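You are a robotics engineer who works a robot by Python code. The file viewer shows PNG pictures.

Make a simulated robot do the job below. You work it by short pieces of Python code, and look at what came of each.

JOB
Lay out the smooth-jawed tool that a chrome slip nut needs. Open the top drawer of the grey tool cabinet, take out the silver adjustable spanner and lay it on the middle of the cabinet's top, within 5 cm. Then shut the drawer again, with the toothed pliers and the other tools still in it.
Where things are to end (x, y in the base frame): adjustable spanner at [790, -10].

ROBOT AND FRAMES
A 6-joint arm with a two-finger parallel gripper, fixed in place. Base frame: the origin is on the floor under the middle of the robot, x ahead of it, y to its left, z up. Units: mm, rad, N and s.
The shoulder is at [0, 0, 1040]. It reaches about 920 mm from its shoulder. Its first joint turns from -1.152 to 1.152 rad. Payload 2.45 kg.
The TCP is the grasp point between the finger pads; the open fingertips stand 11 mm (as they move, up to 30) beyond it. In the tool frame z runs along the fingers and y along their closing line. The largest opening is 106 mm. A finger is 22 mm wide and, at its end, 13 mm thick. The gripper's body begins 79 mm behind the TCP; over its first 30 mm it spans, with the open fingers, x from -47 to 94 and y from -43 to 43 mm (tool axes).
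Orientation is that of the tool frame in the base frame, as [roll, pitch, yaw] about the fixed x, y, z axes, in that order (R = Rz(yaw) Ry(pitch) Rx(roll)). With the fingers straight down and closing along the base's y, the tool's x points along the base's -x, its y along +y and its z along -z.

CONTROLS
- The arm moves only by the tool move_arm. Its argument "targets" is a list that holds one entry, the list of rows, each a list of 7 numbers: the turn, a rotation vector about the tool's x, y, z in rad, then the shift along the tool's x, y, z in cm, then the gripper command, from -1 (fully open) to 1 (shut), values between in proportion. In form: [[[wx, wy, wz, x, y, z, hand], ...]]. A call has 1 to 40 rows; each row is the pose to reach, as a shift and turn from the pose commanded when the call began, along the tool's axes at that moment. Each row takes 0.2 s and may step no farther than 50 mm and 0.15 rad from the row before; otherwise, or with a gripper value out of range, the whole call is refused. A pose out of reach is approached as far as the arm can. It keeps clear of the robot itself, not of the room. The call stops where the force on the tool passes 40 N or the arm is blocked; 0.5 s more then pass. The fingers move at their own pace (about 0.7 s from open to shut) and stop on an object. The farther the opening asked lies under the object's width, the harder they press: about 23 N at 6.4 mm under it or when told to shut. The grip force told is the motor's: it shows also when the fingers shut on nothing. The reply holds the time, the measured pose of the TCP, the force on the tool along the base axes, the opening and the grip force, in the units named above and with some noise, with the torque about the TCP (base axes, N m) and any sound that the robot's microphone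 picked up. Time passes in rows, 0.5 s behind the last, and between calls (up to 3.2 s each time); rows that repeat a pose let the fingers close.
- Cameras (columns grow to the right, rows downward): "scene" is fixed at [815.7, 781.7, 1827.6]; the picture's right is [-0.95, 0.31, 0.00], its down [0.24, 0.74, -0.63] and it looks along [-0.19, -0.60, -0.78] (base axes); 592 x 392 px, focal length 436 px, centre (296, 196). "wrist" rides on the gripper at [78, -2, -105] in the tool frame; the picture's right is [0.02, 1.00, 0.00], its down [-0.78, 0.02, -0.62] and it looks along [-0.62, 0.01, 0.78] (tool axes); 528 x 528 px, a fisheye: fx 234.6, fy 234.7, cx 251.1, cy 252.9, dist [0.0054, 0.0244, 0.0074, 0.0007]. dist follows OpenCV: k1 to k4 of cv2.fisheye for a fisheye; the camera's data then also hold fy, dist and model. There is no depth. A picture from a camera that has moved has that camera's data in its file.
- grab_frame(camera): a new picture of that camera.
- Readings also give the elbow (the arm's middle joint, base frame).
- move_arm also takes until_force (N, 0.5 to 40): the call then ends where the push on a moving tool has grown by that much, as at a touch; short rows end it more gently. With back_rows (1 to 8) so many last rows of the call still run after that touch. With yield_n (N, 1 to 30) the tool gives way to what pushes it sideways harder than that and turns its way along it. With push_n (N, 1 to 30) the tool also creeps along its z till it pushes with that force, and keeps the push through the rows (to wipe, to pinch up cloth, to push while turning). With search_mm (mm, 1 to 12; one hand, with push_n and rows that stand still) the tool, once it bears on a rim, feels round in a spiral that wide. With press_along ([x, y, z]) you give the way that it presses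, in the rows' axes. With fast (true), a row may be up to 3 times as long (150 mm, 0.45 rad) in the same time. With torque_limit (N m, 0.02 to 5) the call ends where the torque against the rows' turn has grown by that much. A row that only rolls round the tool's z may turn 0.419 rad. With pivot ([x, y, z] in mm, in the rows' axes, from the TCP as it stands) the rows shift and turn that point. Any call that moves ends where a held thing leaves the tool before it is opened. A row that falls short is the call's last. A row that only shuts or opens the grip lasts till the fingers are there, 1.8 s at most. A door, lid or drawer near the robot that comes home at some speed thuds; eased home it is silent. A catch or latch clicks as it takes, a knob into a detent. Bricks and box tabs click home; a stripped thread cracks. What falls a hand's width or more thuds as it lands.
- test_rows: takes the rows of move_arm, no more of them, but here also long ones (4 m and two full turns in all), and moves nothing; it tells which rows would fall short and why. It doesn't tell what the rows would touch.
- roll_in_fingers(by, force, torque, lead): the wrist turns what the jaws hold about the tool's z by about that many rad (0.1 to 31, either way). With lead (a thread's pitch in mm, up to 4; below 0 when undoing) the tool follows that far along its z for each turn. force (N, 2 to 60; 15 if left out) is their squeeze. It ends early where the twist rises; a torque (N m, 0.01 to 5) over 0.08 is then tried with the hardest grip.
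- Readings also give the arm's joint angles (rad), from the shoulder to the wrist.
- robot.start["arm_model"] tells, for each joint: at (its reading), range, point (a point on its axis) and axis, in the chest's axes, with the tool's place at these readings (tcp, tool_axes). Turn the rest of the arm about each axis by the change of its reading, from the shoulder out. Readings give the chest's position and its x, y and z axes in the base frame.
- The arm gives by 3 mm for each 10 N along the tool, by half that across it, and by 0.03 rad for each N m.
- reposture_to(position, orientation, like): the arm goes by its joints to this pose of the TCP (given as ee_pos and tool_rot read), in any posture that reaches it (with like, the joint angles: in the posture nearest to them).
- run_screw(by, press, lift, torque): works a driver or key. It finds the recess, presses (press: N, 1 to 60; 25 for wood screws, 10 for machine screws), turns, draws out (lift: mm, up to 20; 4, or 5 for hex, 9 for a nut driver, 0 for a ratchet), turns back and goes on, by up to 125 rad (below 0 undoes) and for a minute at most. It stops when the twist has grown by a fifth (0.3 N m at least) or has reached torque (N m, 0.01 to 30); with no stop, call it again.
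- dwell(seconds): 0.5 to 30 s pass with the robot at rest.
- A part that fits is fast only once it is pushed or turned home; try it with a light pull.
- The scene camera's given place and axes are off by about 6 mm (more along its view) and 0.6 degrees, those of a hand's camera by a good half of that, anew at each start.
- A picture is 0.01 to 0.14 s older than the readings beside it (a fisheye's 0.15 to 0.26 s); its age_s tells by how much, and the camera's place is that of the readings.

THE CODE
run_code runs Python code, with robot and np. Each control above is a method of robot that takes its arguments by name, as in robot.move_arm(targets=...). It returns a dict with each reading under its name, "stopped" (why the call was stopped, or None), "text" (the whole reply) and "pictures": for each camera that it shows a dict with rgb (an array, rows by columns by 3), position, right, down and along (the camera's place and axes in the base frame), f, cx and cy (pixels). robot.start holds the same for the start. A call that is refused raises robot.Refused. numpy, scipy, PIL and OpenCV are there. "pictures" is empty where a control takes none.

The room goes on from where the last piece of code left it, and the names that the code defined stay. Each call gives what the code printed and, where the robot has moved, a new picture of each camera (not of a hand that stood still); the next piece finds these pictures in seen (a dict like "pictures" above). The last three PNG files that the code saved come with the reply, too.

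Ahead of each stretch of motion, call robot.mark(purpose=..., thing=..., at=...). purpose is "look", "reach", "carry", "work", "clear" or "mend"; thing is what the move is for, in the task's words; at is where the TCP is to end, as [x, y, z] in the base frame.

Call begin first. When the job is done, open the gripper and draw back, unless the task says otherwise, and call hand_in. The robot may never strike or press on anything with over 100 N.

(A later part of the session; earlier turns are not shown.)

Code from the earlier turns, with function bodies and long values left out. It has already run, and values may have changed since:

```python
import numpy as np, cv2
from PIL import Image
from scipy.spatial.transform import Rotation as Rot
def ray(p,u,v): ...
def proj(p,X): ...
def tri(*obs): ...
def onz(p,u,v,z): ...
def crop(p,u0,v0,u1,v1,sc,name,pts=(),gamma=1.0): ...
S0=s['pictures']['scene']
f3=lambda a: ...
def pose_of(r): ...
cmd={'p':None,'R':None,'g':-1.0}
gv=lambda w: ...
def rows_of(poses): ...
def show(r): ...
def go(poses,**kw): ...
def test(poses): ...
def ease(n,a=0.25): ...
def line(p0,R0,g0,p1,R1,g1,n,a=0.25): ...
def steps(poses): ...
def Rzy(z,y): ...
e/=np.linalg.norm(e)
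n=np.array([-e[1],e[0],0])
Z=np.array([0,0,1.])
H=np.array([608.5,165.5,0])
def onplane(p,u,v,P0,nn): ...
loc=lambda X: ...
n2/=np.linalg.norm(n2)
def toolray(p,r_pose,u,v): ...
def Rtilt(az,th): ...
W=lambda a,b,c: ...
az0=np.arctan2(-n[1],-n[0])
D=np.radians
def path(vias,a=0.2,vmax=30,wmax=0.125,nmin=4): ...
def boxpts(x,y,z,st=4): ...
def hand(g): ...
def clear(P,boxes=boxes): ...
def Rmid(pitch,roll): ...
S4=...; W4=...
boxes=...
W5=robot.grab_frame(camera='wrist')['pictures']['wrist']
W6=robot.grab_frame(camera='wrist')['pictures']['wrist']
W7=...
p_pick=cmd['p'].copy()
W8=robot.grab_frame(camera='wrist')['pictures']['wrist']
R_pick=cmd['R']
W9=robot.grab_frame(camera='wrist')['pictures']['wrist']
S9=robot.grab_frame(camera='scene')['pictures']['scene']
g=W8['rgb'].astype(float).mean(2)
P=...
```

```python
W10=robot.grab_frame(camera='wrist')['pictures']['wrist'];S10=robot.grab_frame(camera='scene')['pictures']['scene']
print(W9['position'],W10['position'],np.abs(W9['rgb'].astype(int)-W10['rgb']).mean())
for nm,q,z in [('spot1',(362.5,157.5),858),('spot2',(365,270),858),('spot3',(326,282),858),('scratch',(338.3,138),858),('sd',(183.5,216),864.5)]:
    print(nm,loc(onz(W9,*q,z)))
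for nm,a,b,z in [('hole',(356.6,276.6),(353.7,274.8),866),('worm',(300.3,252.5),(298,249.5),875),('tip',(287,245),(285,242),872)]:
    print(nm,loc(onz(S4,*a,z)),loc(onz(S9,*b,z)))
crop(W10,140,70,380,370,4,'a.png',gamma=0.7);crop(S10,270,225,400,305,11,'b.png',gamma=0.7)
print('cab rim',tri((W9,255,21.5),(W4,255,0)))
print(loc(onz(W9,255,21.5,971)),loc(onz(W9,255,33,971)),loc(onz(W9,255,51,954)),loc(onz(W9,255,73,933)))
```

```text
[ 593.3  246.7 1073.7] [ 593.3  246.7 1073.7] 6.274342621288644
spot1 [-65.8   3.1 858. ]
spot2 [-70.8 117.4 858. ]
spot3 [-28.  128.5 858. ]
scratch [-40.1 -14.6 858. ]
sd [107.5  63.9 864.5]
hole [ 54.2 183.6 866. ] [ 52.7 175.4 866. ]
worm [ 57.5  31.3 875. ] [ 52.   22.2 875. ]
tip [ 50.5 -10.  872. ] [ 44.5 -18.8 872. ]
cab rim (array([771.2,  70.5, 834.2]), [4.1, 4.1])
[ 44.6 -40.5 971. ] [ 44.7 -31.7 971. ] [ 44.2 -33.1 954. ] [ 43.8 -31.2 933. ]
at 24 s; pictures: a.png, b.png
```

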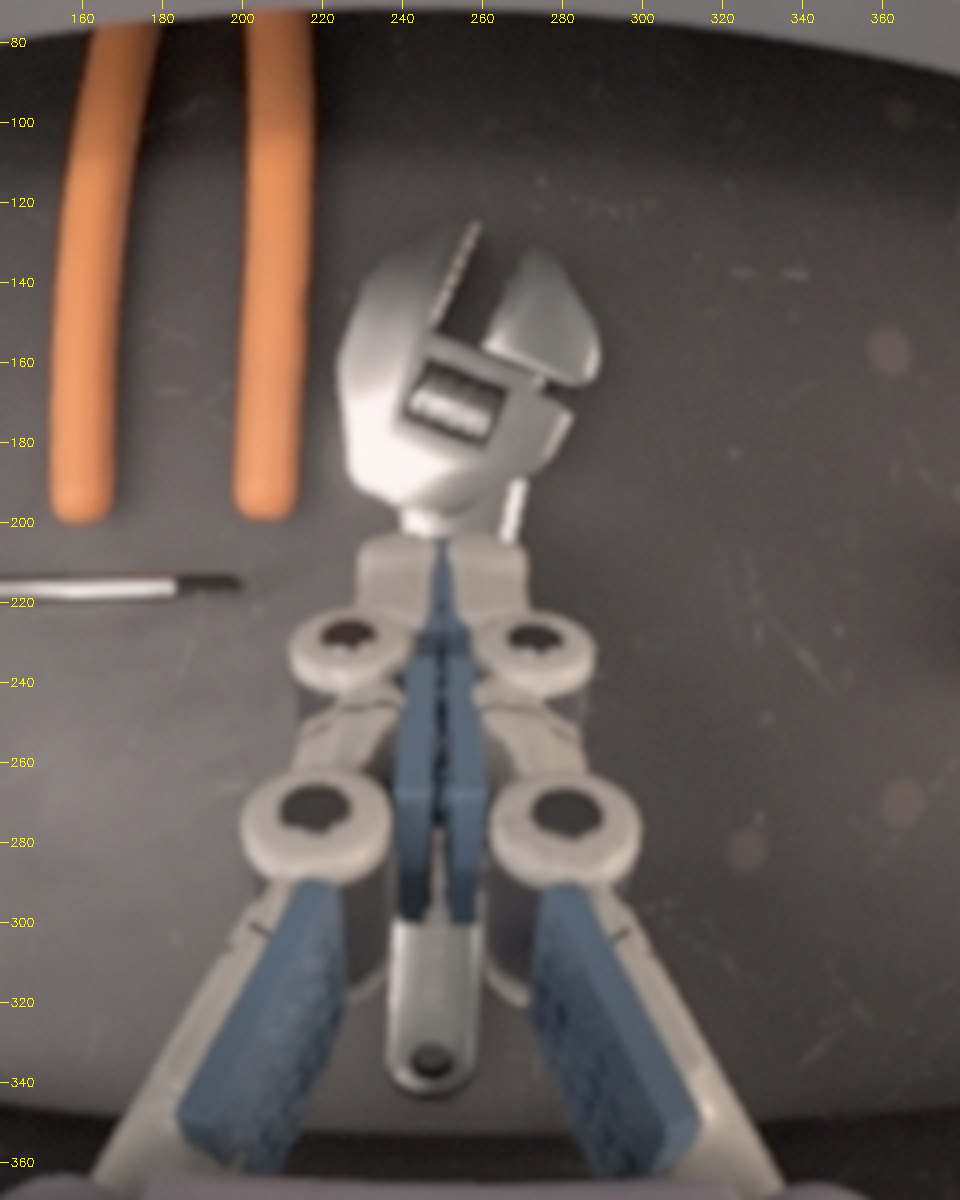

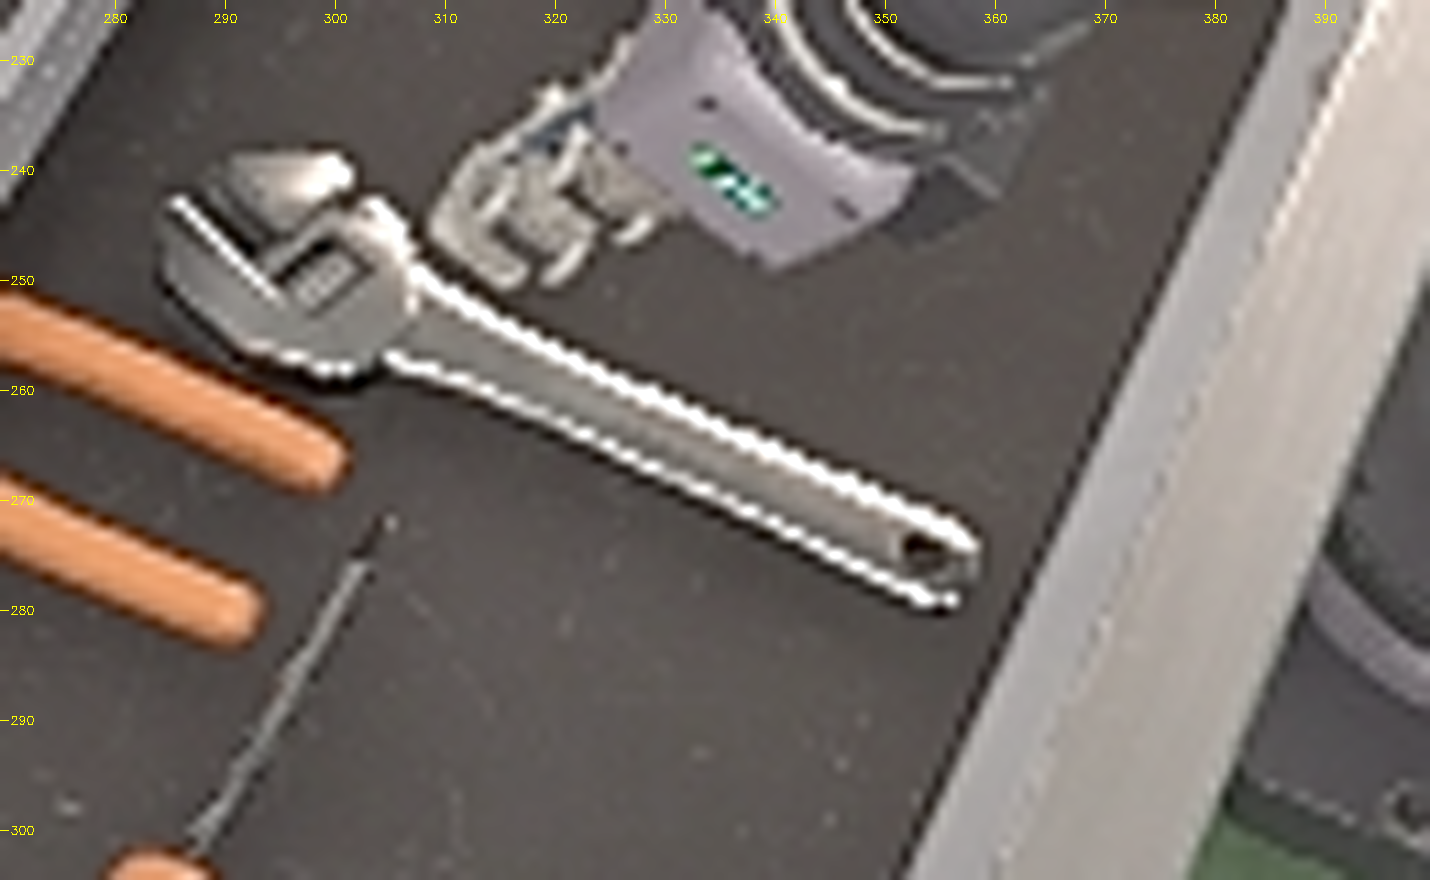

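```python
def projN(p,X):
    d=X-p['position'];x,y,z=d@p['right'],d@p['down'],d@p['along']
    r_=np.hypot(x,y);t=np.arctan2(r_,z);k=p['dist'];td=t*(1+k[0]*t**2+k[1]*t**4+k[2]*t**6+k[3]*t**8)
    return p['cx']+p['f']*td*x/r_,p['cy']+p['fy']*td*y/r_
def ortho(p,z,e0=240,e1=-180,n0=-40,n1=200,res=0.5):
    ee,nn=np.meshgrid(np.arange(e0,e1,-res),np.arange(n0,n1,res))
    X=H+ee[...,None]*e+nn[...,None]*n+z*Z;u,v=projN(p,X)
    return cv2.remap(p['rgb'],u.astype(np.float32),v.astype(np.float32),cv2.INTER_CUBIC)
ims={k:ortho(p,858) for k,p in dict(W4=W4,W5=W5,W6=W6,W7=W7,W8=W8,W10=W10).items()}
cams=dict(W4=W4,W5=W5,W6=W6,W7=W7,W8=W8,W10=W10)
def hp(a):
    a=a[...,0].astype(np.float32);return cv2.GaussianBlur(a,(0,0),1.5)-cv2.GaussianBlur(a,(0,0),12)
ref=hp(ims['W6']);feat=[(-60,5),(-65,115),(-33,-12),(-22,68),(140,125),(-90,112)]
for k in ims:
    a=hp(ims[k]);pts=[];src=[]
    for fe,fn in feat:
        c,r0=int((240-fe)*2),int((fn+40)*2);T=ref[r0-28:r0+28,c-32:c+32];A=a[r0-52:r0+52,c-56:c+56]
        m=cv2.matchTemplate(A,T,cv2.TM_CCOEFF_NORMED);_,mx,_,l=cv2.minMaxLoc(m)
        if mx>0.5: pts.append((fe-(l[0]-24)/2,fn+(l[1]-24)/2));src.append((fe,fn))
    M,_=cv2.estimateAffinePartial2D(np.array(src,np.float32),np.array(pts,np.float32),method=cv2.LMEDS)
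    sc=np.hypot(M[0,0],M[0,1]);h=cams[k]['position'][2]-858
    print(k,loc(cams[k]['position']),'scale',round(sc,4),'h eq',round(h/sc,1),'h',round(h,1),pts)
Image.fromarray(np.vstack([ims['W4'],ims['W7'],ims['W10']])).save('a.png')
```

```text
W4 [  54.   120.  1089.9] scale 1.0 h eq 231.9 h 231.9 [(-59.5, 4.0), (-64.5, 114.0), (-32.5, -13.0), (-21.5, 67.0), (-89.5, 111.0)]
W5 [  51.3   68.3 1021.9] scale 0.9877 h eq 165.9 h 163.9 [(-59.0, 5.0), (-64.0, 113.5), (-32.5, -12.0), (-89.0, 110.5)]
W6 [  50.6   69.6 1022. ] scale 1.0 h eq 164.0 h 164.0 [(-60.0, 5.0), (-65.0, 115.0), (-33.0, -12.0), (-22.0, 68.0), (140.0, 125.0), (-90.0, 112.0)]
W7 [  51.8   69.5 1011.9] scale 0.9941 h eq 154.8 h 153.9 [(-58.0, 5.5), (-63.5, 114.5), (-31.0, -11.5), (-20.5, 68.0), (143.0, 125.0), (-88.0, 112.0)]
W8 [  51.7   69.5 1012.2] scale 0.9956 h eq 154.9 h 154.2 [(-58.0, 5.5), (-63.0, 115.0), (-31.5, -11.5), (-20.5, 68.0), (141.0, 125.0), (-88.0, 112.0)]
W10 [  48.1   67.2 1073.7] scale 1.0391 h eq 207.6 h 215.7 [(-64.5, 2.5), (-69.5, 116.5), (-36.5, -15.0), (-25.0, 68.0), (143.5, 127.0), (-96.0, 113.5)]
at 24 s; pictures: a.png
```

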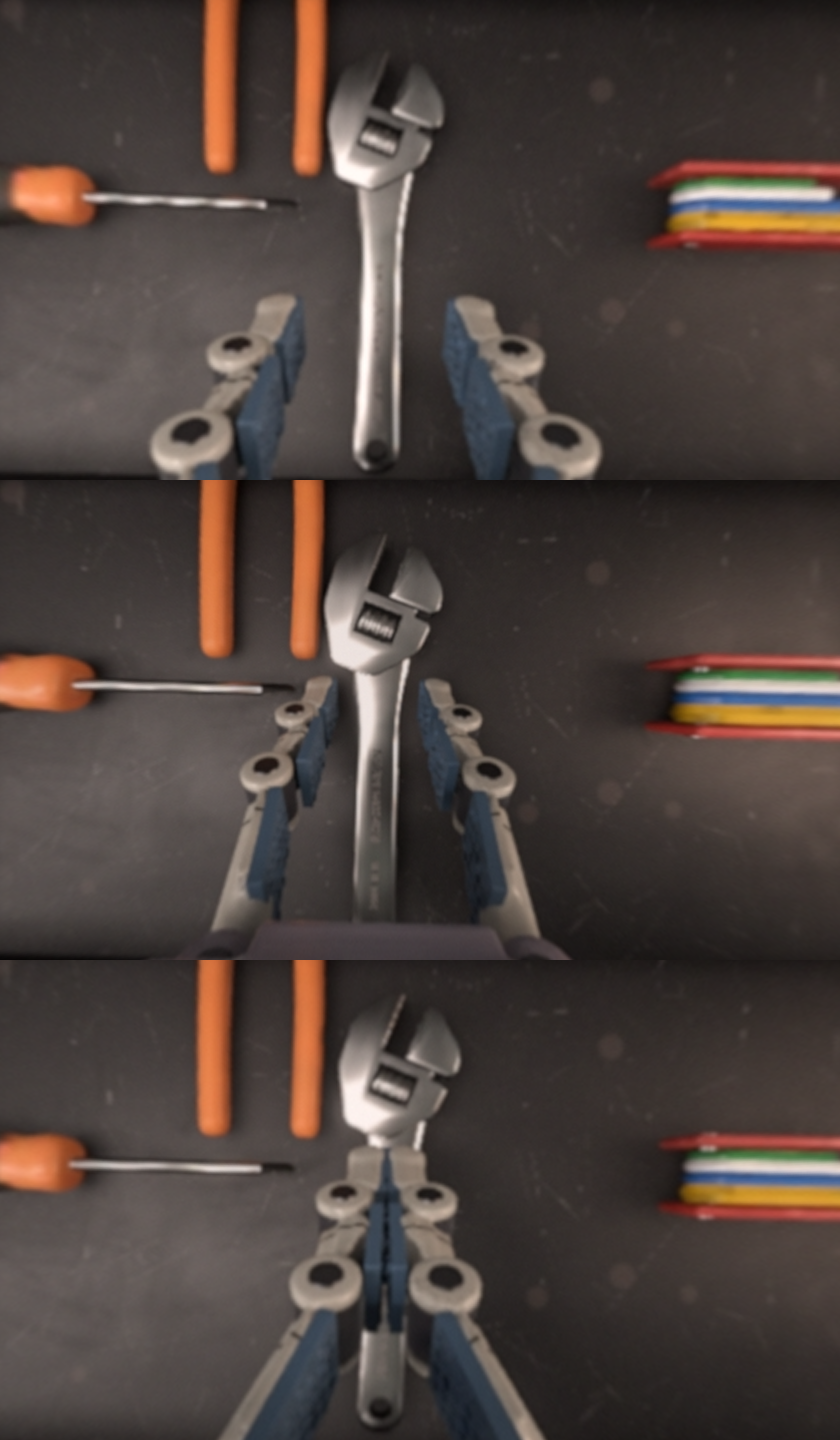

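```python
n3=n+0.056*e;n3/=np.linalg.norm(n3)
Rg=Rtilt(np.arctan2(-n3[1],-n3[0]),D(26))
robot.mark(purpose="mend",thing="silver adjustable spanner",at=list(map(float,W(43.8,86,883))))
P=line(cmd['p'],cmd['R'],gv(36),W(43.8,86,890),Rg,gv(36),7,0.35);steps(P)
r=go(P)
p0=cmd['p'].copy()
if not r['stopped']:
    r=go([(p0-d*Z,cmd['R'],gv(36)) for d in np.arange(1.5,15,1.25)],until_force=5)
print(loc(np.array(r['ee_pos'])))
W11=robot.grab_frame(camera='wrist')['pictures']['wrist'];S11=robot.grab_frame(camera='scene')['pictures']['scene']
crop(W11,140,70,370,370,4,'a.png',gamma=0.7);crop(S11,270,205,400,305,9,'b.png',gamma=0.7)
```

```text
max step 11.7 0.01667535743824658 7
{'stopped': None, 'clock': 25.3, 'ee_pos': [577.5, 255.4, 889.7], 'tool_rot': [3.139, -0.461, -0.822], 'contact_force': [0.5, 0.9, -0.6], 'moment': [0.06, 0.0, 0.01], 'width': 35.7, 'finger_force': 0.2, 'joint angles': [-0.574, 0.935, 0.0, 2.049, -0.454, 1.496, -1.726], 'elbow': [208.9, 137.0, 1223.8]}
  > joints allow a turn about the tool's z of: [4.712, -1.222]
{'stopped': "stopped in row 8: the force on the tool changed by as much as was asked; the commanded pose now lies on the row's line, as far along as the tool got", 'clock': 27.4, 'ee_pos': [576.8, 256.5, 883.2], 'tool_rot': [3.139, -0.461, -0.822], 'contact_force': [0.2, 0.4, 1.1], 'moment': [0.0, 0.0, -0.02], 'width': 35.7, 'finger_force': 0.1, 'joint angles': [-0.576, 0.946, 0.0, 2.065, -0.454, 1.496, -1.726], 'elbow': [207.7, 139.5, 1222.3]}
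  > joints allow a turn about the tool's z of: [4.712, -1.222]
  > stopped in row 8: the force on the tool changed by as much as was asked; the commanded pose now lies on the row's line, as far along as the tool got
[ 43.7  85.9 883.2]
at 27 s; pictures: scene, wrist, a.png, b.png
```

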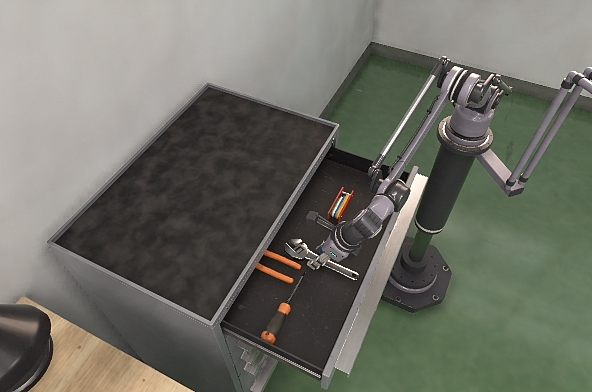

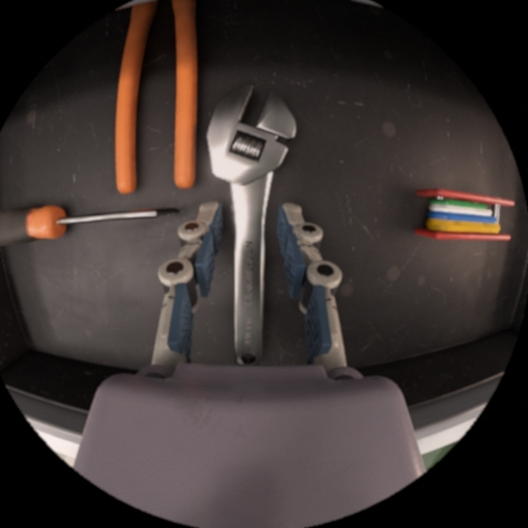

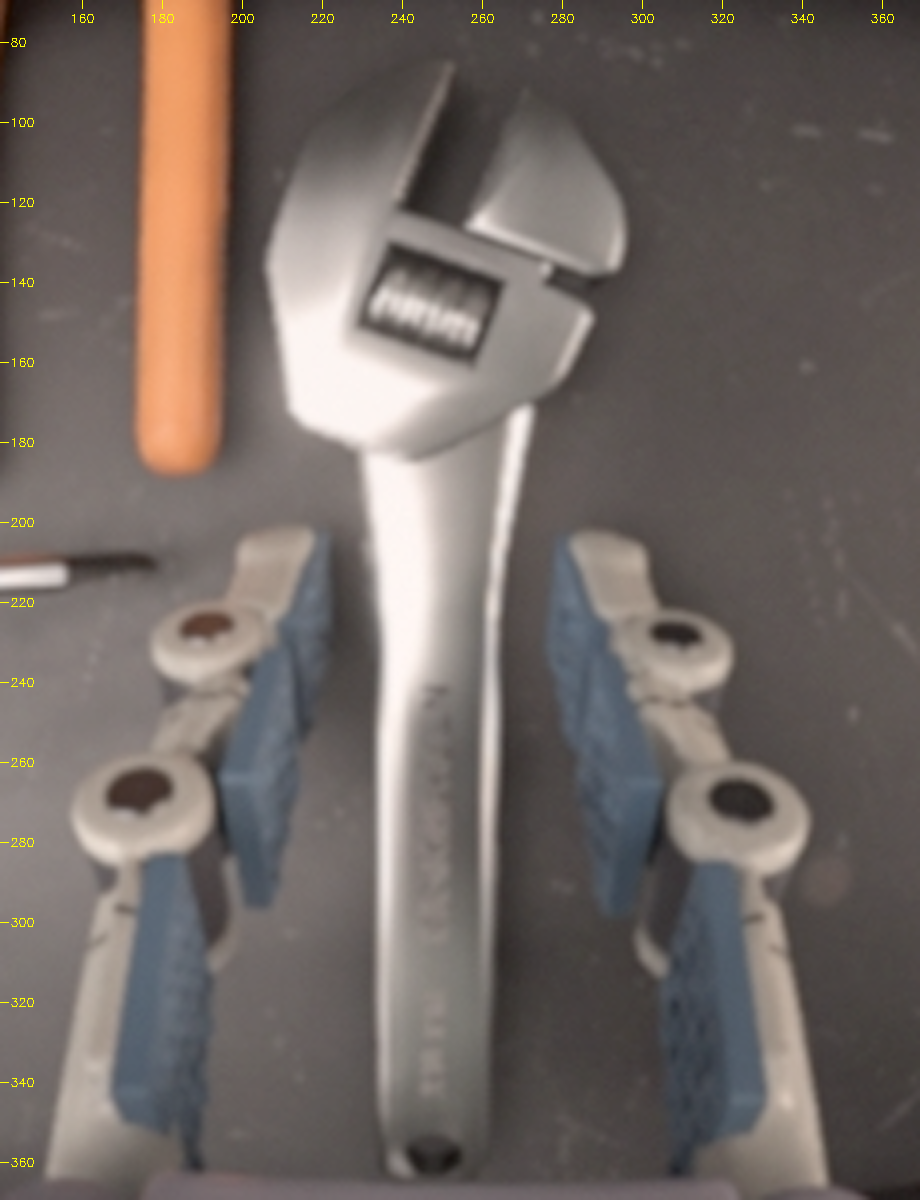

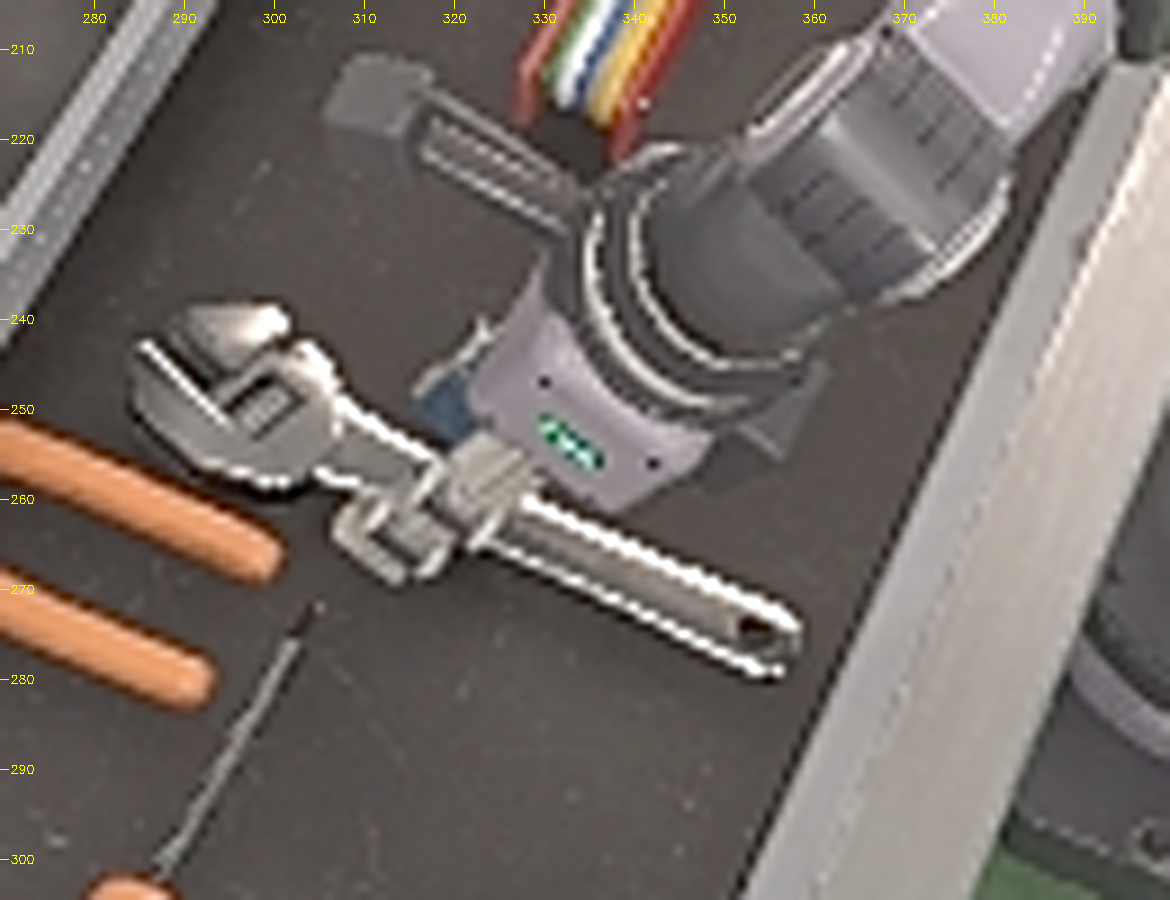

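```python
r=go([(cmd['p']-0.5*Z,cmd['R'],1.0)])
p_pick=cmd['p'].copy();R_pick=cmd['R']
W12=robot.grab_frame(camera='wrist')['pictures']['wrist']
crop(W12,180,160,320,280,8,'a.png',gamma=0.7)
```

```text
{'stopped': None, 'clock': 27.9, 'ee_pos': [576.8, 256.6, 883.4], 'tool_rot': [3.141, -0.461, -0.822], 'contact_force': [0.6, 0.4, 3.0], 'moment': [-0.04, 0.03, -0.01], 'width': 23.3, 'finger_force': 23.1, 'joint angles': [-0.576, 0.946, 0.0, 2.065, -0.456, 1.496, -1.726], 'elbow': [207.7, 139.5, 1222.3]}
  > joints allow a turn about the tool's z of: [4.712, -1.222]
at 28 s; pictures: scene, wrist, a.png
```

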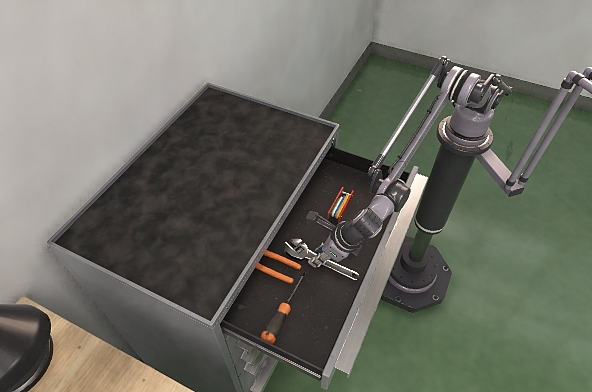

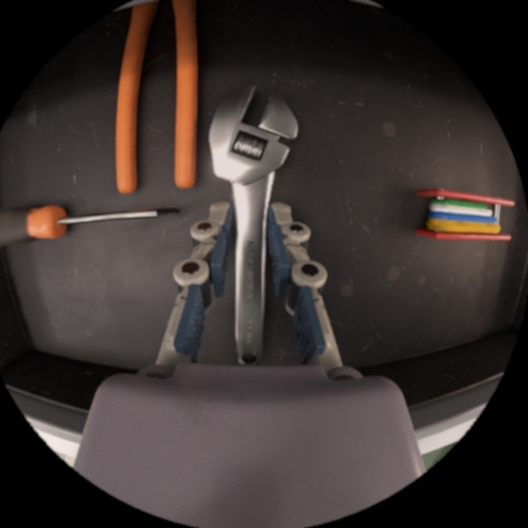

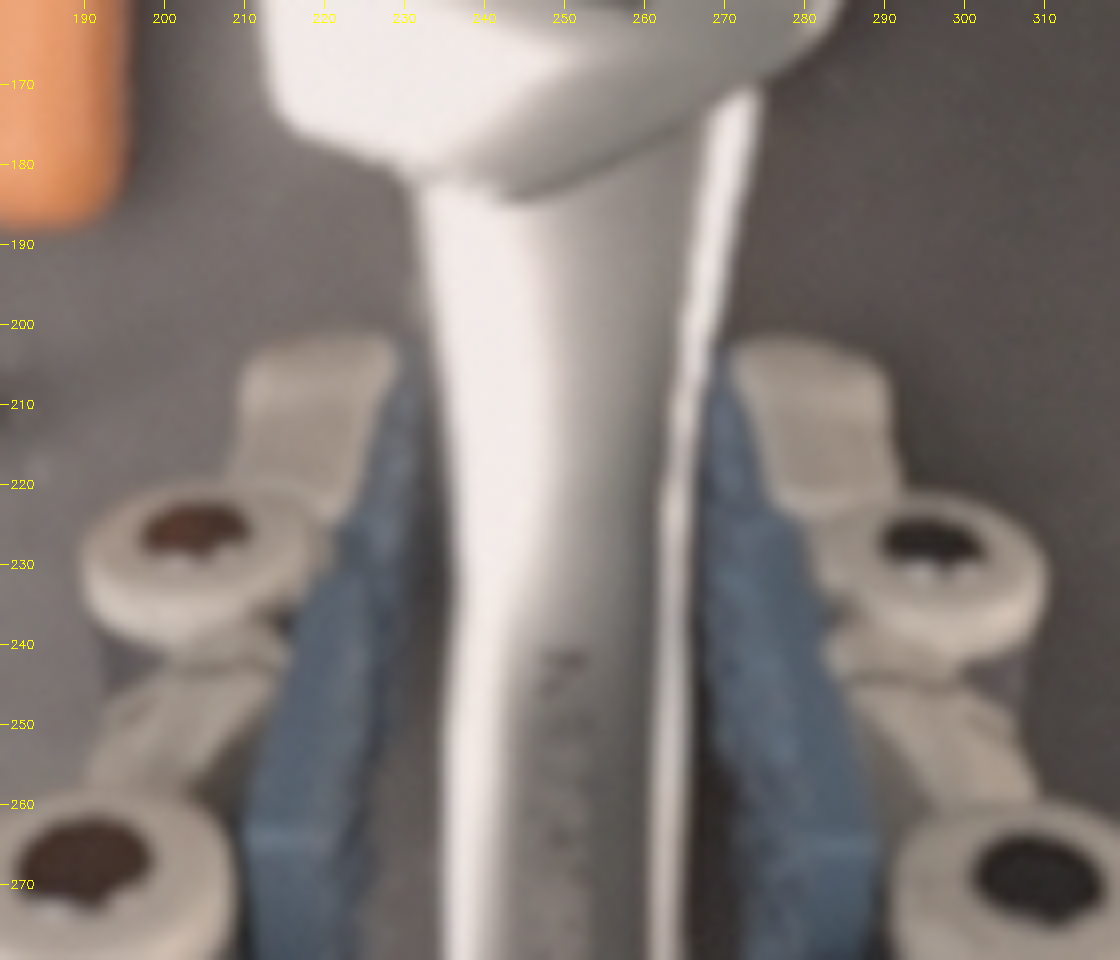

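```python
robot.mark(purpose="carry",thing="silver adjustable spanner",at=[775.,-10.,985.])
P=line(p_pick,R_pick,1,p_pick+22*Z+1*n,R_pick,1,6,0.4);steps(P)
r=go(P)
W13=robot.grab_frame(camera='wrist')['pictures']['wrist'];S13=robot.grab_frame(camera='scene')['pictures']['scene']
a=np.hstack([W12['rgb'][60:380,170:330],W13['rgb'][60:380,170:330]]);Image.fromarray(cv2.resize(a,None,fx=4,fy=4,interpolation=cv2.INTER_CUBIC)).save('a.png')
crop(S13,270,205,400,305,9,'b.png',gamma=0.7)
```

```text
max step 6.0 0.0 6
{'stopped': None, 'clock': 29.3, 'ee_pos': [576.7, 257.0, 903.3], 'tool_rot': [3.139, -0.459, -0.822], 'contact_force': [0.7, 0.2, -2.2], 'moment': [0.05, 0.01, 0.01], 'width': 23.3, 'finger_force': 23.0, 'joint angles': [-0.576, 0.911, 0.0, 2.018, -0.454, 1.496, -1.726], 'elbow': [208.5, 132.4, 1231.1]}
  > joints allow a turn about the tool's z of: [4.712, -1.222]
at 29 s; pictures: scene, wrist, a.png, b.png
```

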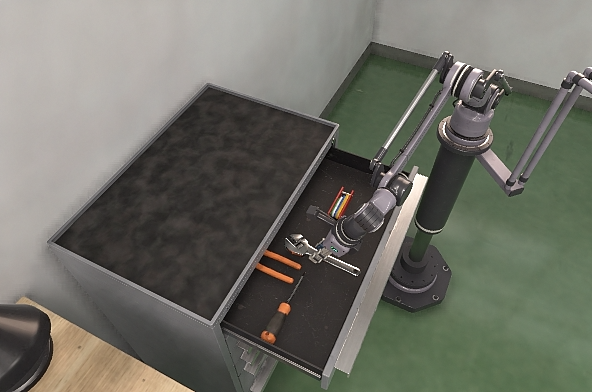

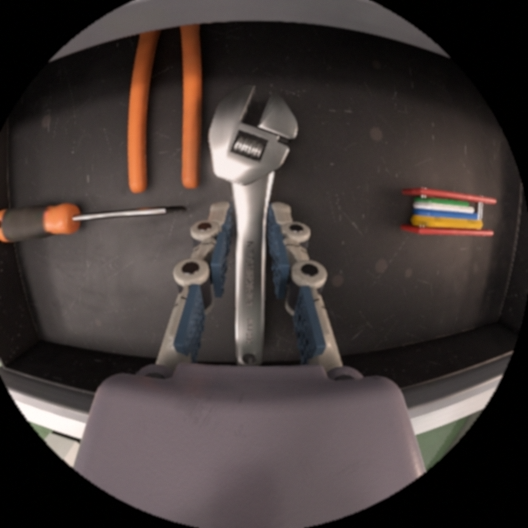

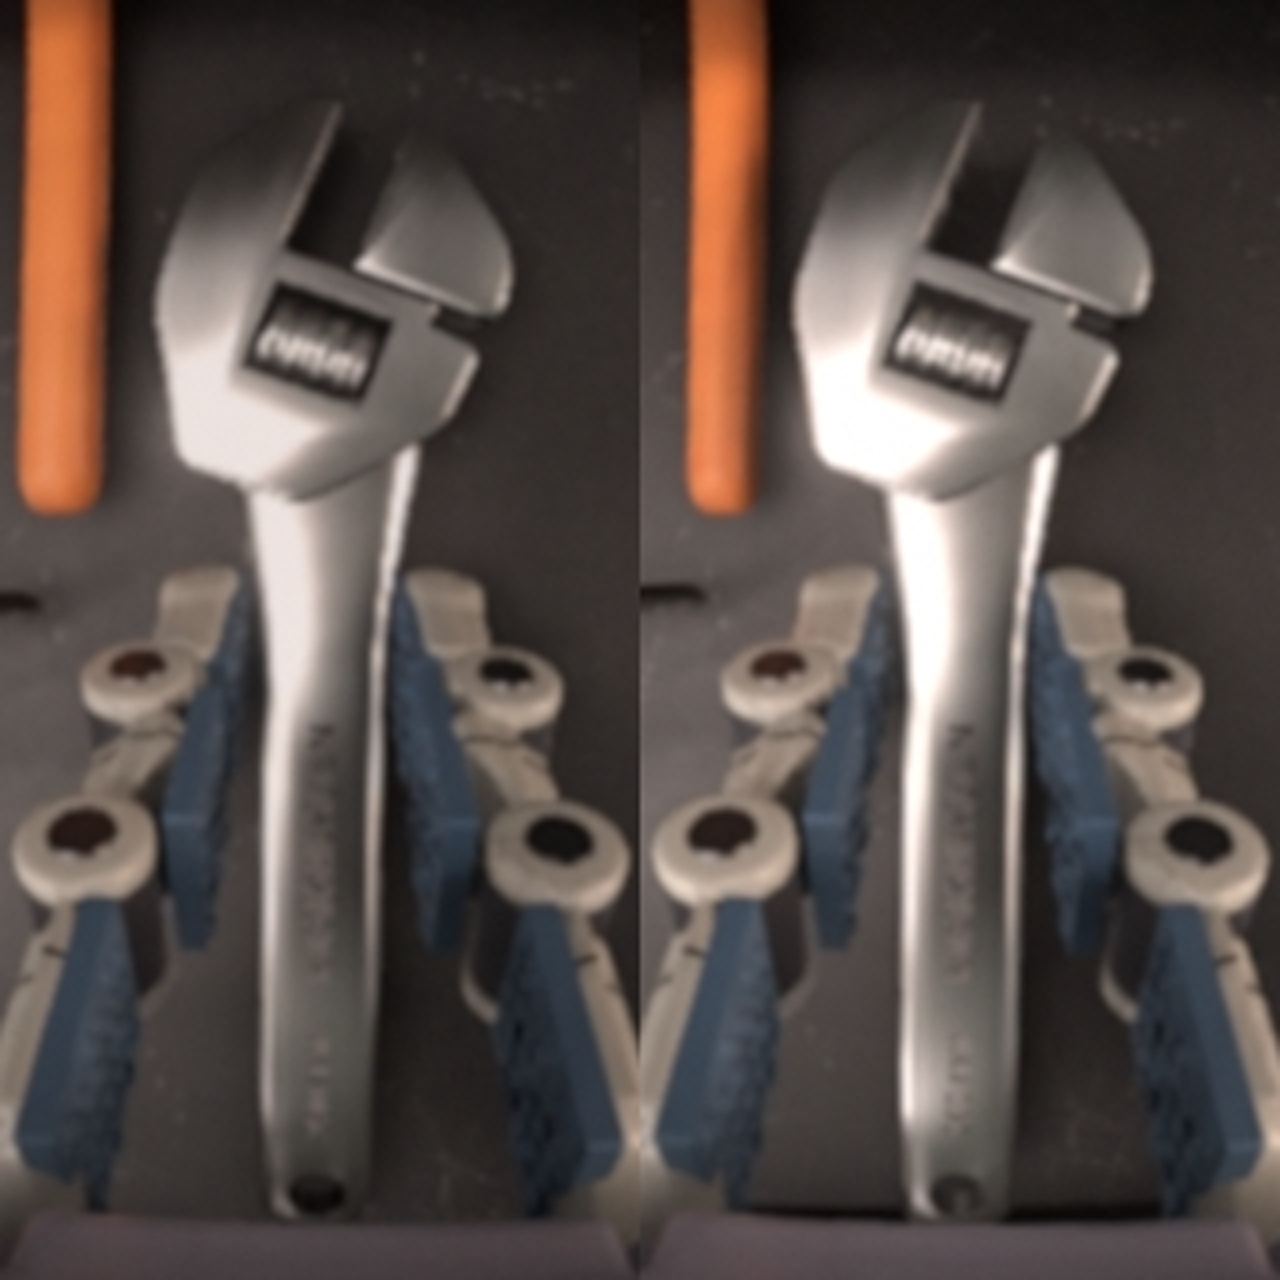

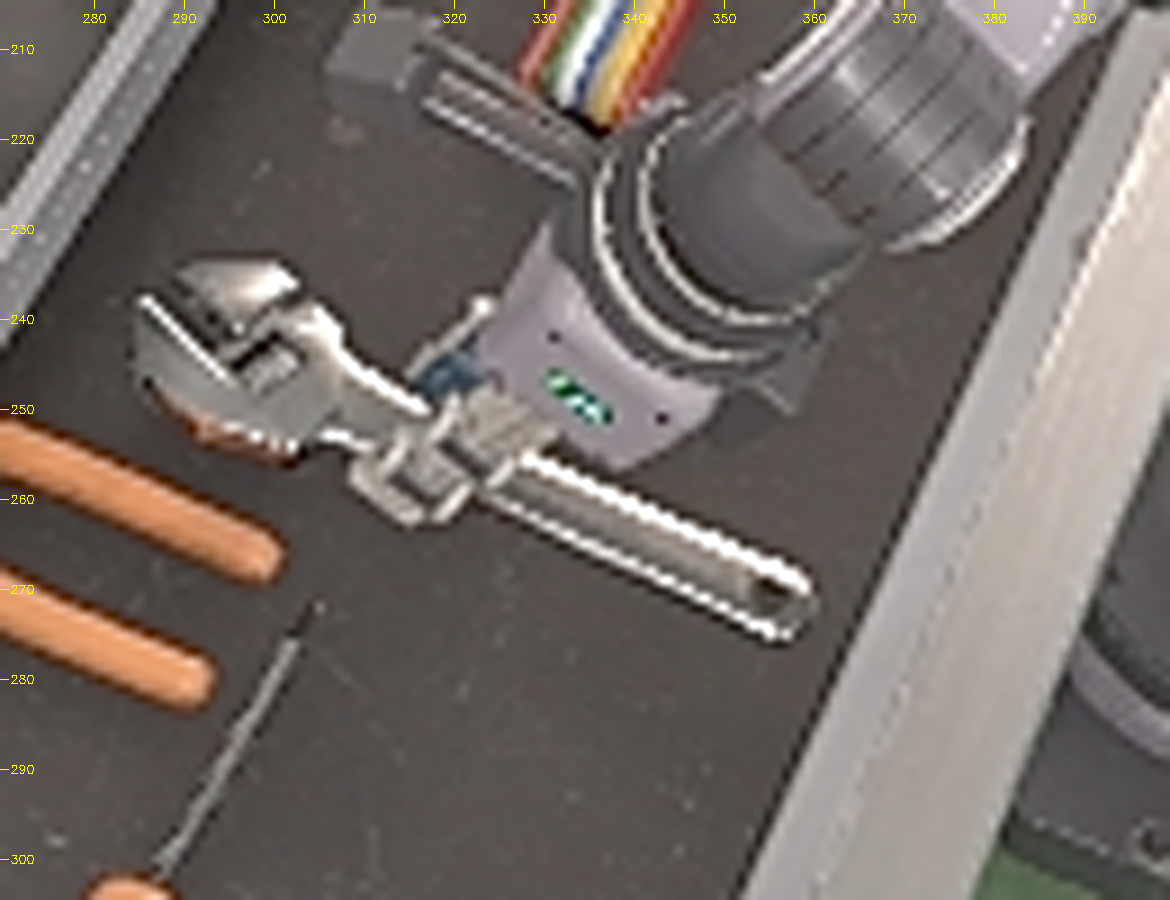

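```python
azp=np.arctan2(*R_pick.apply([0,0,1])[[1,0]]);print(np.degrees(azp))
Rp=Rot.from_rotvec([0,0,D(-15)-azp])*R_pick
Rm=lambda f:Rot.from_rotvec([0,0,f*(D(-15)-azp)])*R_pick
for x in (770,774,778):
    T=np.array([x,-7,998.]);top=cmd['p']*[1,1,0]+5*n
    PC=path([(top+1000*Z,R_pick,1),(top+0.12*(T*[1,1,0]-top)+1032*Z,Rm(0.1),1),(top+0.7*(T*[1,1,0]-top)+1022*Z,Rm(0.8),1),(T,Rp,1)],a=0.25,vmax=20)
    steps(PC);test(PC+[(T-20*Z,Rp,1)])
for p,R,g in PC: print(loc(p),loc(p+R.apply(R_pick.inv().apply(-102*n3-25*Z))))
for q in [(238,97.5),(333,127)]: print(loc(onz(S0,*q,958)))
```

```text
-47.431060812192854
max step 19.8 0.04540789295676172 30
every row is in reach
max step 19.9 0.045327380302589905 30
every row is in reach
max step 19.4 0.04374032086534715 31
would fall short: row 30, 31 (row 30: the arm is stretched; short by 5.0 mm and 0.0 rad; another posture of the arm reaches the last pose)
[ 43.7  87.  905.9] [ 38.  -14.8 880.9]
[ 43.7  87.5 909.7] [ 38.  -14.4 884.7]
[ 43.7  88.2 915.9] [ 38.  -13.7 890.9]
[ 43.7  89.  924.6] [ 38.  -12.8 899.6]
[ 43.7  90.  935.8] [ 38.  -11.9 910.8]
[ 43.7  90.8 949.6] [ 38.  -11.  924.6]
[ 43.7  91.5 965.8] [ 38.  -10.3 940.8]
[ 43.7  91.8 984.6] [ 38.  -10.  959.6]
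[  43.6   91.2 1003.9] [ 38.  -10.7 978.9]
[  41.8   79.5 1019. ] [ 37.8 -22.4 994. ]
[  39.4   63.3 1029.2] [  37.7  -38.7 1004.2]
[  36.5   44.5 1032. ] [  37.8  -57.5 1007. ]
[  33.6   25.4 1031.7] [  38.6  -76.5 1006.7]
[  30.7    6.3 1031.2] [  39.7  -95.3 1006.2]
[  27.8  -12.8 1030.6] [  41.1 -113.9 1005.6]
[  24.9  -31.9 1029.7] [  42.6 -132.3 1004.7]
[  21.9  -51.  1028.7] [  44.1 -150.5 1003.7]
[  19.   -70.  1027.5] [  45.4 -168.6 1002.5]
[  16.1  -89.1 1026.3] [  46.5 -186.5 1001.3]
[  13.2 -108.2 1024.8] [  47.3 -204.3  999.8]
[  10.3 -127.3 1023.3] [  47.6 -222.2  998.3]
[   7.4 -146.3 1021.5] [  47.4 -240.2  996.5]
[   4.5 -165.3 1018.7] [  46.9 -258.1  993.7]
[   1.7 -183.4 1014.8] [  46.2 -275.2  989.8]
[-6.0000e-01 -1.9900e+02  1.0107e+03] [  45.5 -290.   985.7]
[  -2.6 -212.1 1007. ] [  44.7 -302.4  982. ]
[  -4.3 -222.8 1003.8] [  44.1 -312.6  978.8]
[  -5.5 -231.1 1001.3] [  43.5 -320.5  976.3]
[  -6.4 -237.   999.5] [  43.  -326.2  974.5]
[  -7.  -240.6  998.4] [  42.7 -329.6  973.4]
[  -7.2 -241.7  998. ] [  42.7 -330.7  973. ]
[-320.5 -366.3  958. ]
[-324.9  -45.9  958. ]
at 29 s; pictures: scene, wrist
```

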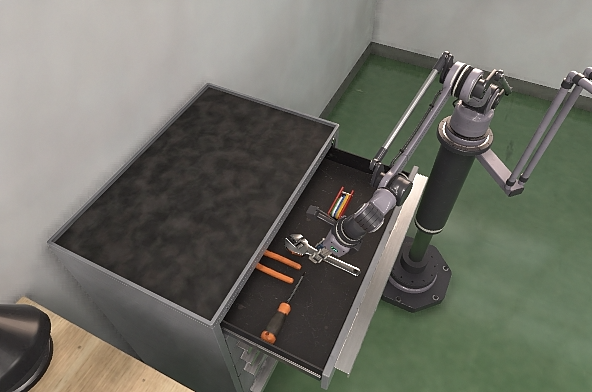

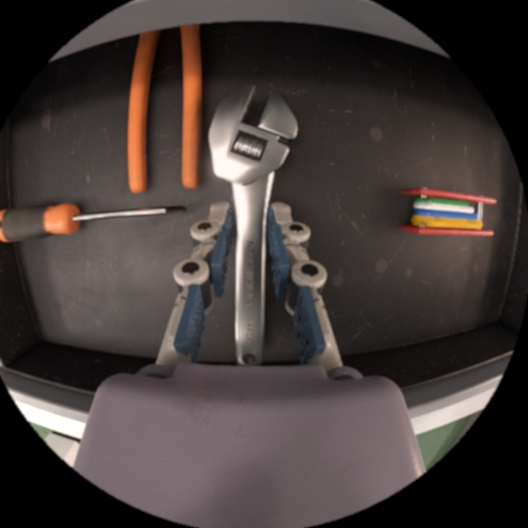

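```python
T=np.array([773,-7,1002.]);top=cmd['p']*[1,1,0]+5*n
PC=path([(top+1000*Z,R_pick,1),(top+0.12*(T*[1,1,0]-top)+1033*Z,Rm(0.1),1),(top+0.7*(T*[1,1,0]-top)+1024*Z,Rm(0.8),1),(T,Rp,1)],a=0.25,vmax=20)
steps(PC);test(PC)
robot.mark(purpose="carry",thing="silver adjustable spanner",at=[775.,-7.,985.])
r=go(PC)
W14=robot.grab_frame(camera='wrist')['pictures']['wrist'];S14=robot.grab_frame(camera='scene')['pictures']['scene']
crop(S14,140,100,320,240,6,'b.png',gamma=0.7)
```

```text
max step 19.9 0.04536657094662726 30
every row is in reach
{'stopped': None, 'clock': 35.6, 'ee_pos': [774.3, -7.9, 999.2], 'tool_rot': [-3.141, -0.457, -0.261], 'contact_force': [0.9, 0.1, -2.5], 'moment': [-0.02, 0.04, 0.0], 'width': 23.3, 'finger_force': 23.3, 'joint angles': [-0.026, 1.278, 0.0, 1.316, -0.138, 1.134, -2.824], 'elbow': [300.9, 8.0, 1129.7]}
  > joints allow a turn about the tool's z of: [5.76, -0.175]
at 36 s; pictures: scene, wrist, b.png
```

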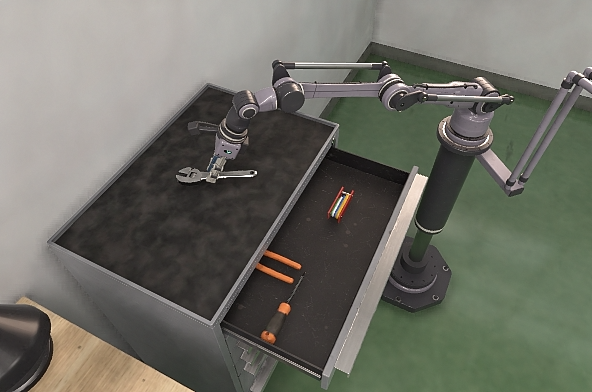

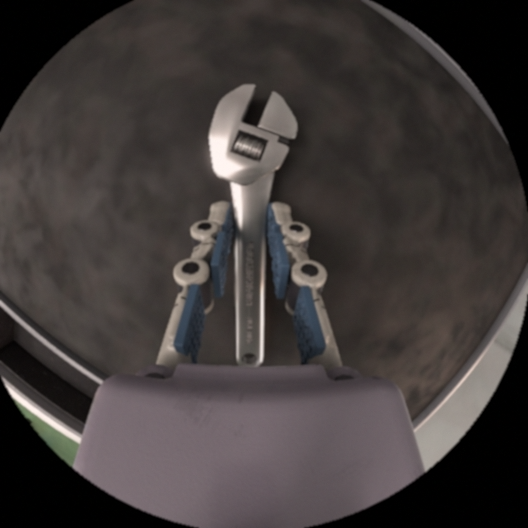

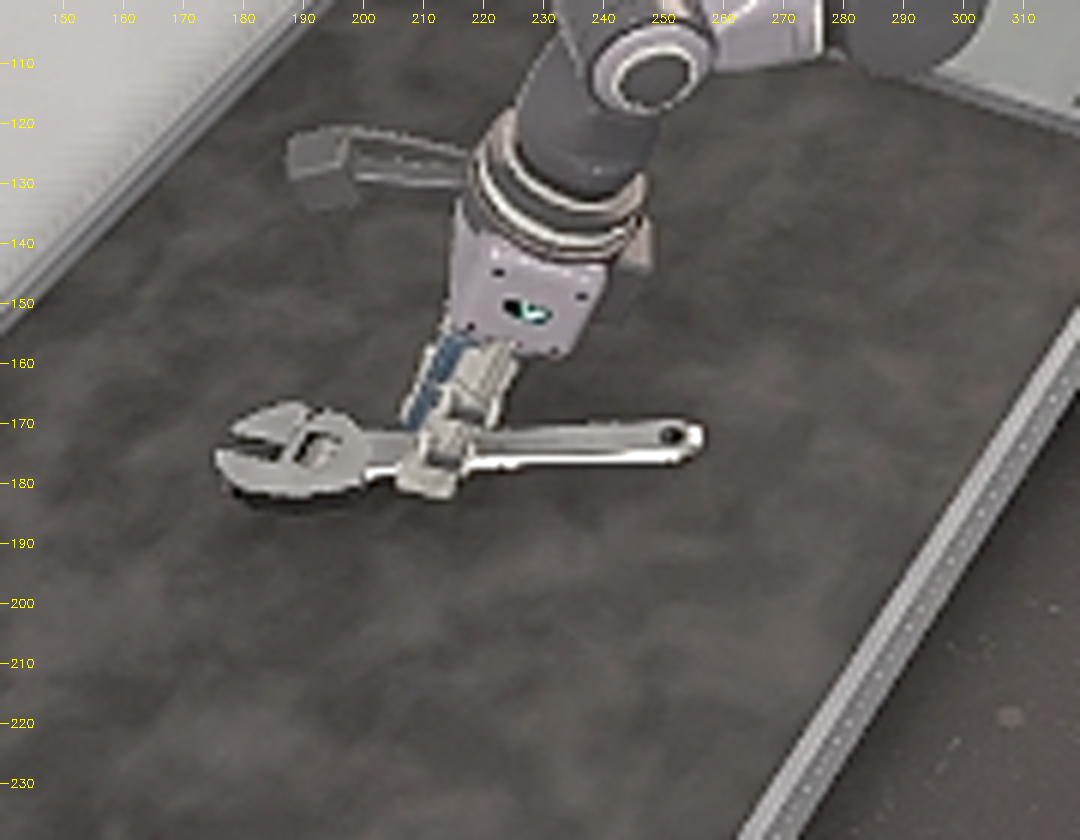

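```python
p0=cmd['p'].copy()
P=[(p0-d*Z+np.array([min(d,12)*0.2,0,0]),cmd['R'],1) for d in np.arange(2,30,1.6)]
test(P)
r=go(P,until_force=4)
```

```text
every row is in reach
{'stopped': "stopped in row 8: the force on the tool changed by as much as was asked; the commanded pose now lies on the row's line, as far along as the tool got", 'clock': 37.7, 'ee_pos': [775.7, -7.0, 991.8], 'tool_rot': [-3.141, -0.457, -0.261], 'contact_force': [-0.3, 0.1, -2.9], 'moment': [0.02, 0.01, -0.02], 'width': 22.7, 'finger_force': 23.2, 'joint angles': [-0.028, 1.271, 0.0, 1.353, -0.138, 1.134, -2.824], 'elbow': [296.5, 10.2, 1132.8]}
  > joints allow a turn about the tool's z of: [5.76, -0.175]
  > stopped in row 8: the force on the tool changed by as much as was asked; the commanded pose now lies on the row's line, as far along as the tool got
at 38 s; pictures: scene, wrist
```

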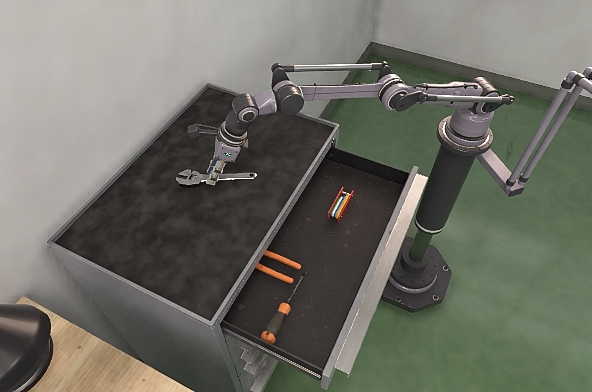

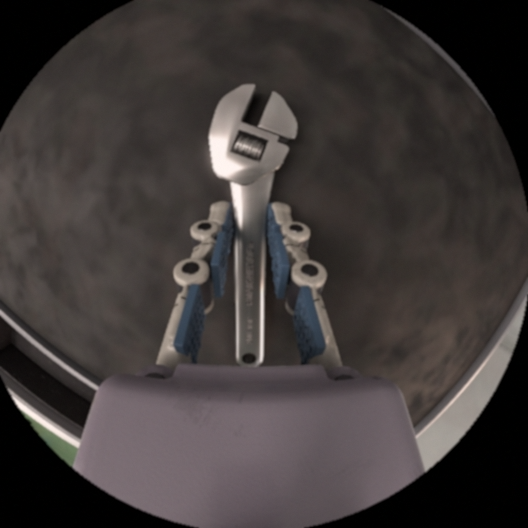

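```python
p0=cmd['p']-1.5*Z
robot.mark(purpose="clear",thing="silver adjustable spanner",at=list(map(float,p0)))
r=go([(p0,cmd['R'],1.0),(p0,cmd['R'],gv(42))])
Rs=Rtilt(np.arctan2(-n2[1],-n2[0]),D(50))
sl=lambda f:cmd['R']*Rot.from_rotvec(f*(cmd['R'].inv()*Rs).as_rotvec())
ax=cmd['R'].apply([0,0,1])
PB=path([(p0-40*ax,sl(0.02),gv(42)),(W(10,-60,1045),sl(0.4),gv(20)),(W(20,215,1010),sl(0.9),1),(W(23,294,970),Rs,1),(W(24,298,926),Rs,1)],a=0.22,vmax=36)
steps(PB);clear(PB,boxes);test(PB+[(W(20,20,926),Rs,1)])
```

```text
{'stopped': None, 'clock': 38.3, 'ee_pos': [775.9, -7.4, 990.4], 'tool_rot': [3.14, -0.458, -0.251], 'contact_force': [-0.3, -0.3, 2.9], 'moment': [0.03, -0.04, -0.02], 'width': 42.5, 'finger_force': 0.0, 'joint angles': [-0.026, 1.253, 0.0, 1.374, -0.134, 1.131, -2.836], 'elbow': [296.8, 6.8, 1135.2]}
  > joints allow a turn about the tool's z of: [5.76, -0.175]
max step 34.8 0.054876979120905785 23
[  -9.6 -239.2  993.5] 42 [418, 397, 0, 383, 362, 70]
[ -12.2 -236.5 1003.2] 42 [419, 398, 0, 385, 363, 80]
[ -16.  -230.7 1018.9] 42 [419, 397, 15, 385, 364, 95]
[ -16.2 -211.2 1030.9] 41 [405, 384, 27, 371, 350, 106]
[ -11.  -181.4 1037. ] 37 [379, 358, 32, 345, 323, 110]
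[  -4.  -147.9 1041. ] 32 [351, 330, 36, 314, 293, 111]
[   2.6 -114.1 1043.5] 27 [321, 301, 38, 284, 263, 110]
[   8.   -80.  1044.8] 22 [292, 272, 40, 254, 234, 111]
[  10.9  -45.5 1044.9] 19 [263, 243, 40, 226, 206, 120]
[  12.7  -10.9 1043.6] 15 [234, 214, 40, 198, 179, 138]
[  14.1   23.7 1041.2] 12 [205, 185, 51, 172, 155, 159]
[  15.3   58.3 1037.7] 9 [177, 157, 72, 149, 135, 180]
[  16.3   92.7 1033.2] 6 [148, 129, 98, 131, 121, 201]
[  17.3  127.  1027.8] 3 [121, 103, 128, 120, 113, 223]
[  18.3  161.2 1021.6] 1 [95, 76, 160, 111, 108, 246]
[  19.3  195.3 1014.5] 0 [68, 52, 192, 106, 113, 269]
[  20.5  229.2 1006.4] 0 [48, 41, 225, 111, 128, 295]
[ 21.6 262.1 995.2] 0 [37, 36, 257, 124, 145, 320]
[ 22.6 288.5 979.2] 0 [24, 43, 283, 133, 154, 338]
[ 23.4 296.2 956.9] 0 [14, 39, 290, 124, 146, 337]
[ 23.8 297.6 939.8] 0 [6, 40, 292, 114, 136, 333]
[ 23.9 298.  929.4] 0 [6, 40, 292, 108, 129, 331]
[ 24. 298. 926.] 0 [6, 40, 292, 106, 127, 330]
every row is in reach
at 38 s; pictures: scene, wrist
```

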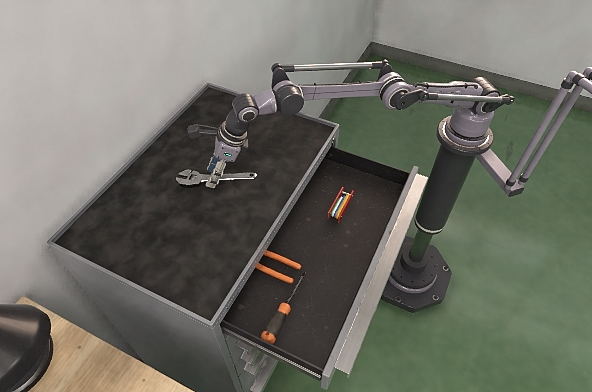

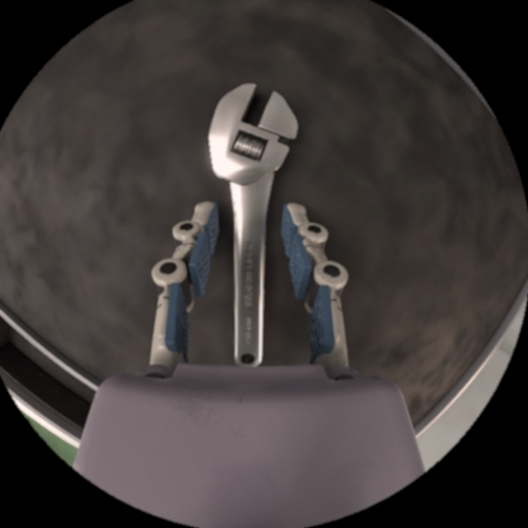

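```python
PB=path([(p0-40*ax,sl(0.02),gv(42)),(W(10,-60,1045),sl(0.4),gv(24)),(W(22,220,1010),sl(0.9),1),(W(26,300,972),Rs,1),(W(27,306,926),Rs,1)],a=0.22,vmax=34)
PB=[(p,R,g if g<gv(13) else 1.0) for p,R,g in PB]
steps(PB);t=test(PB+[(W(22,20,926),Rs,1)])
if 'every row' in t['text']:
    robot.mark(purpose="reach",thing="top drawer",at=list(map(float,W(27,306,926))))
    r=go(PB)
    p_,R_=pose_of(r);print(loc(p_),loc(cmd['p']),(cmd['R'].inv()*R_).as_rotvec())
    W15=robot.grab_frame(camera='wrist')['pictures']['wrist'];S15=robot.grab_frame(camera='scene')['pictures']['scene']
    crop(S15,150,130,450,392,4,'b.png',gamma=0.7);crop(W15,130,70,370,330,4,'a.png',gamma=0.7,pts=[W(a,256,z) for a in(-10,70) for z in (929,904.5)])
```

```text
max step 33.7 0.05335453872223017 24
every row is in reach
{'stopped': None, 'clock': 43.4, 'ee_pos': [403.0, 395.0, 926.9], 'tool_rot': [-3.137, -0.873, -0.777], 'contact_force': [0.2, 0.8, 0.2], 'moment': [0.03, 0.0, -0.03], 'width': 0.1, 'finger_force': 19.4, 'joint angles': [-1.073, 0.911, 0.0, 2.154, -0.853, 1.778, -1.388], 'elbow': [118.9, 214.9, 1228.6]}
  > joints allow a turn about the tool's z of: [4.363, -1.571]
[ 23.4 307.2 926.9] [ 27. 306. 926.] [ 0.00658204  0.00033154 -0.00166949]
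at 43 s; pictures: scene, wrist, b.png, a.png
```

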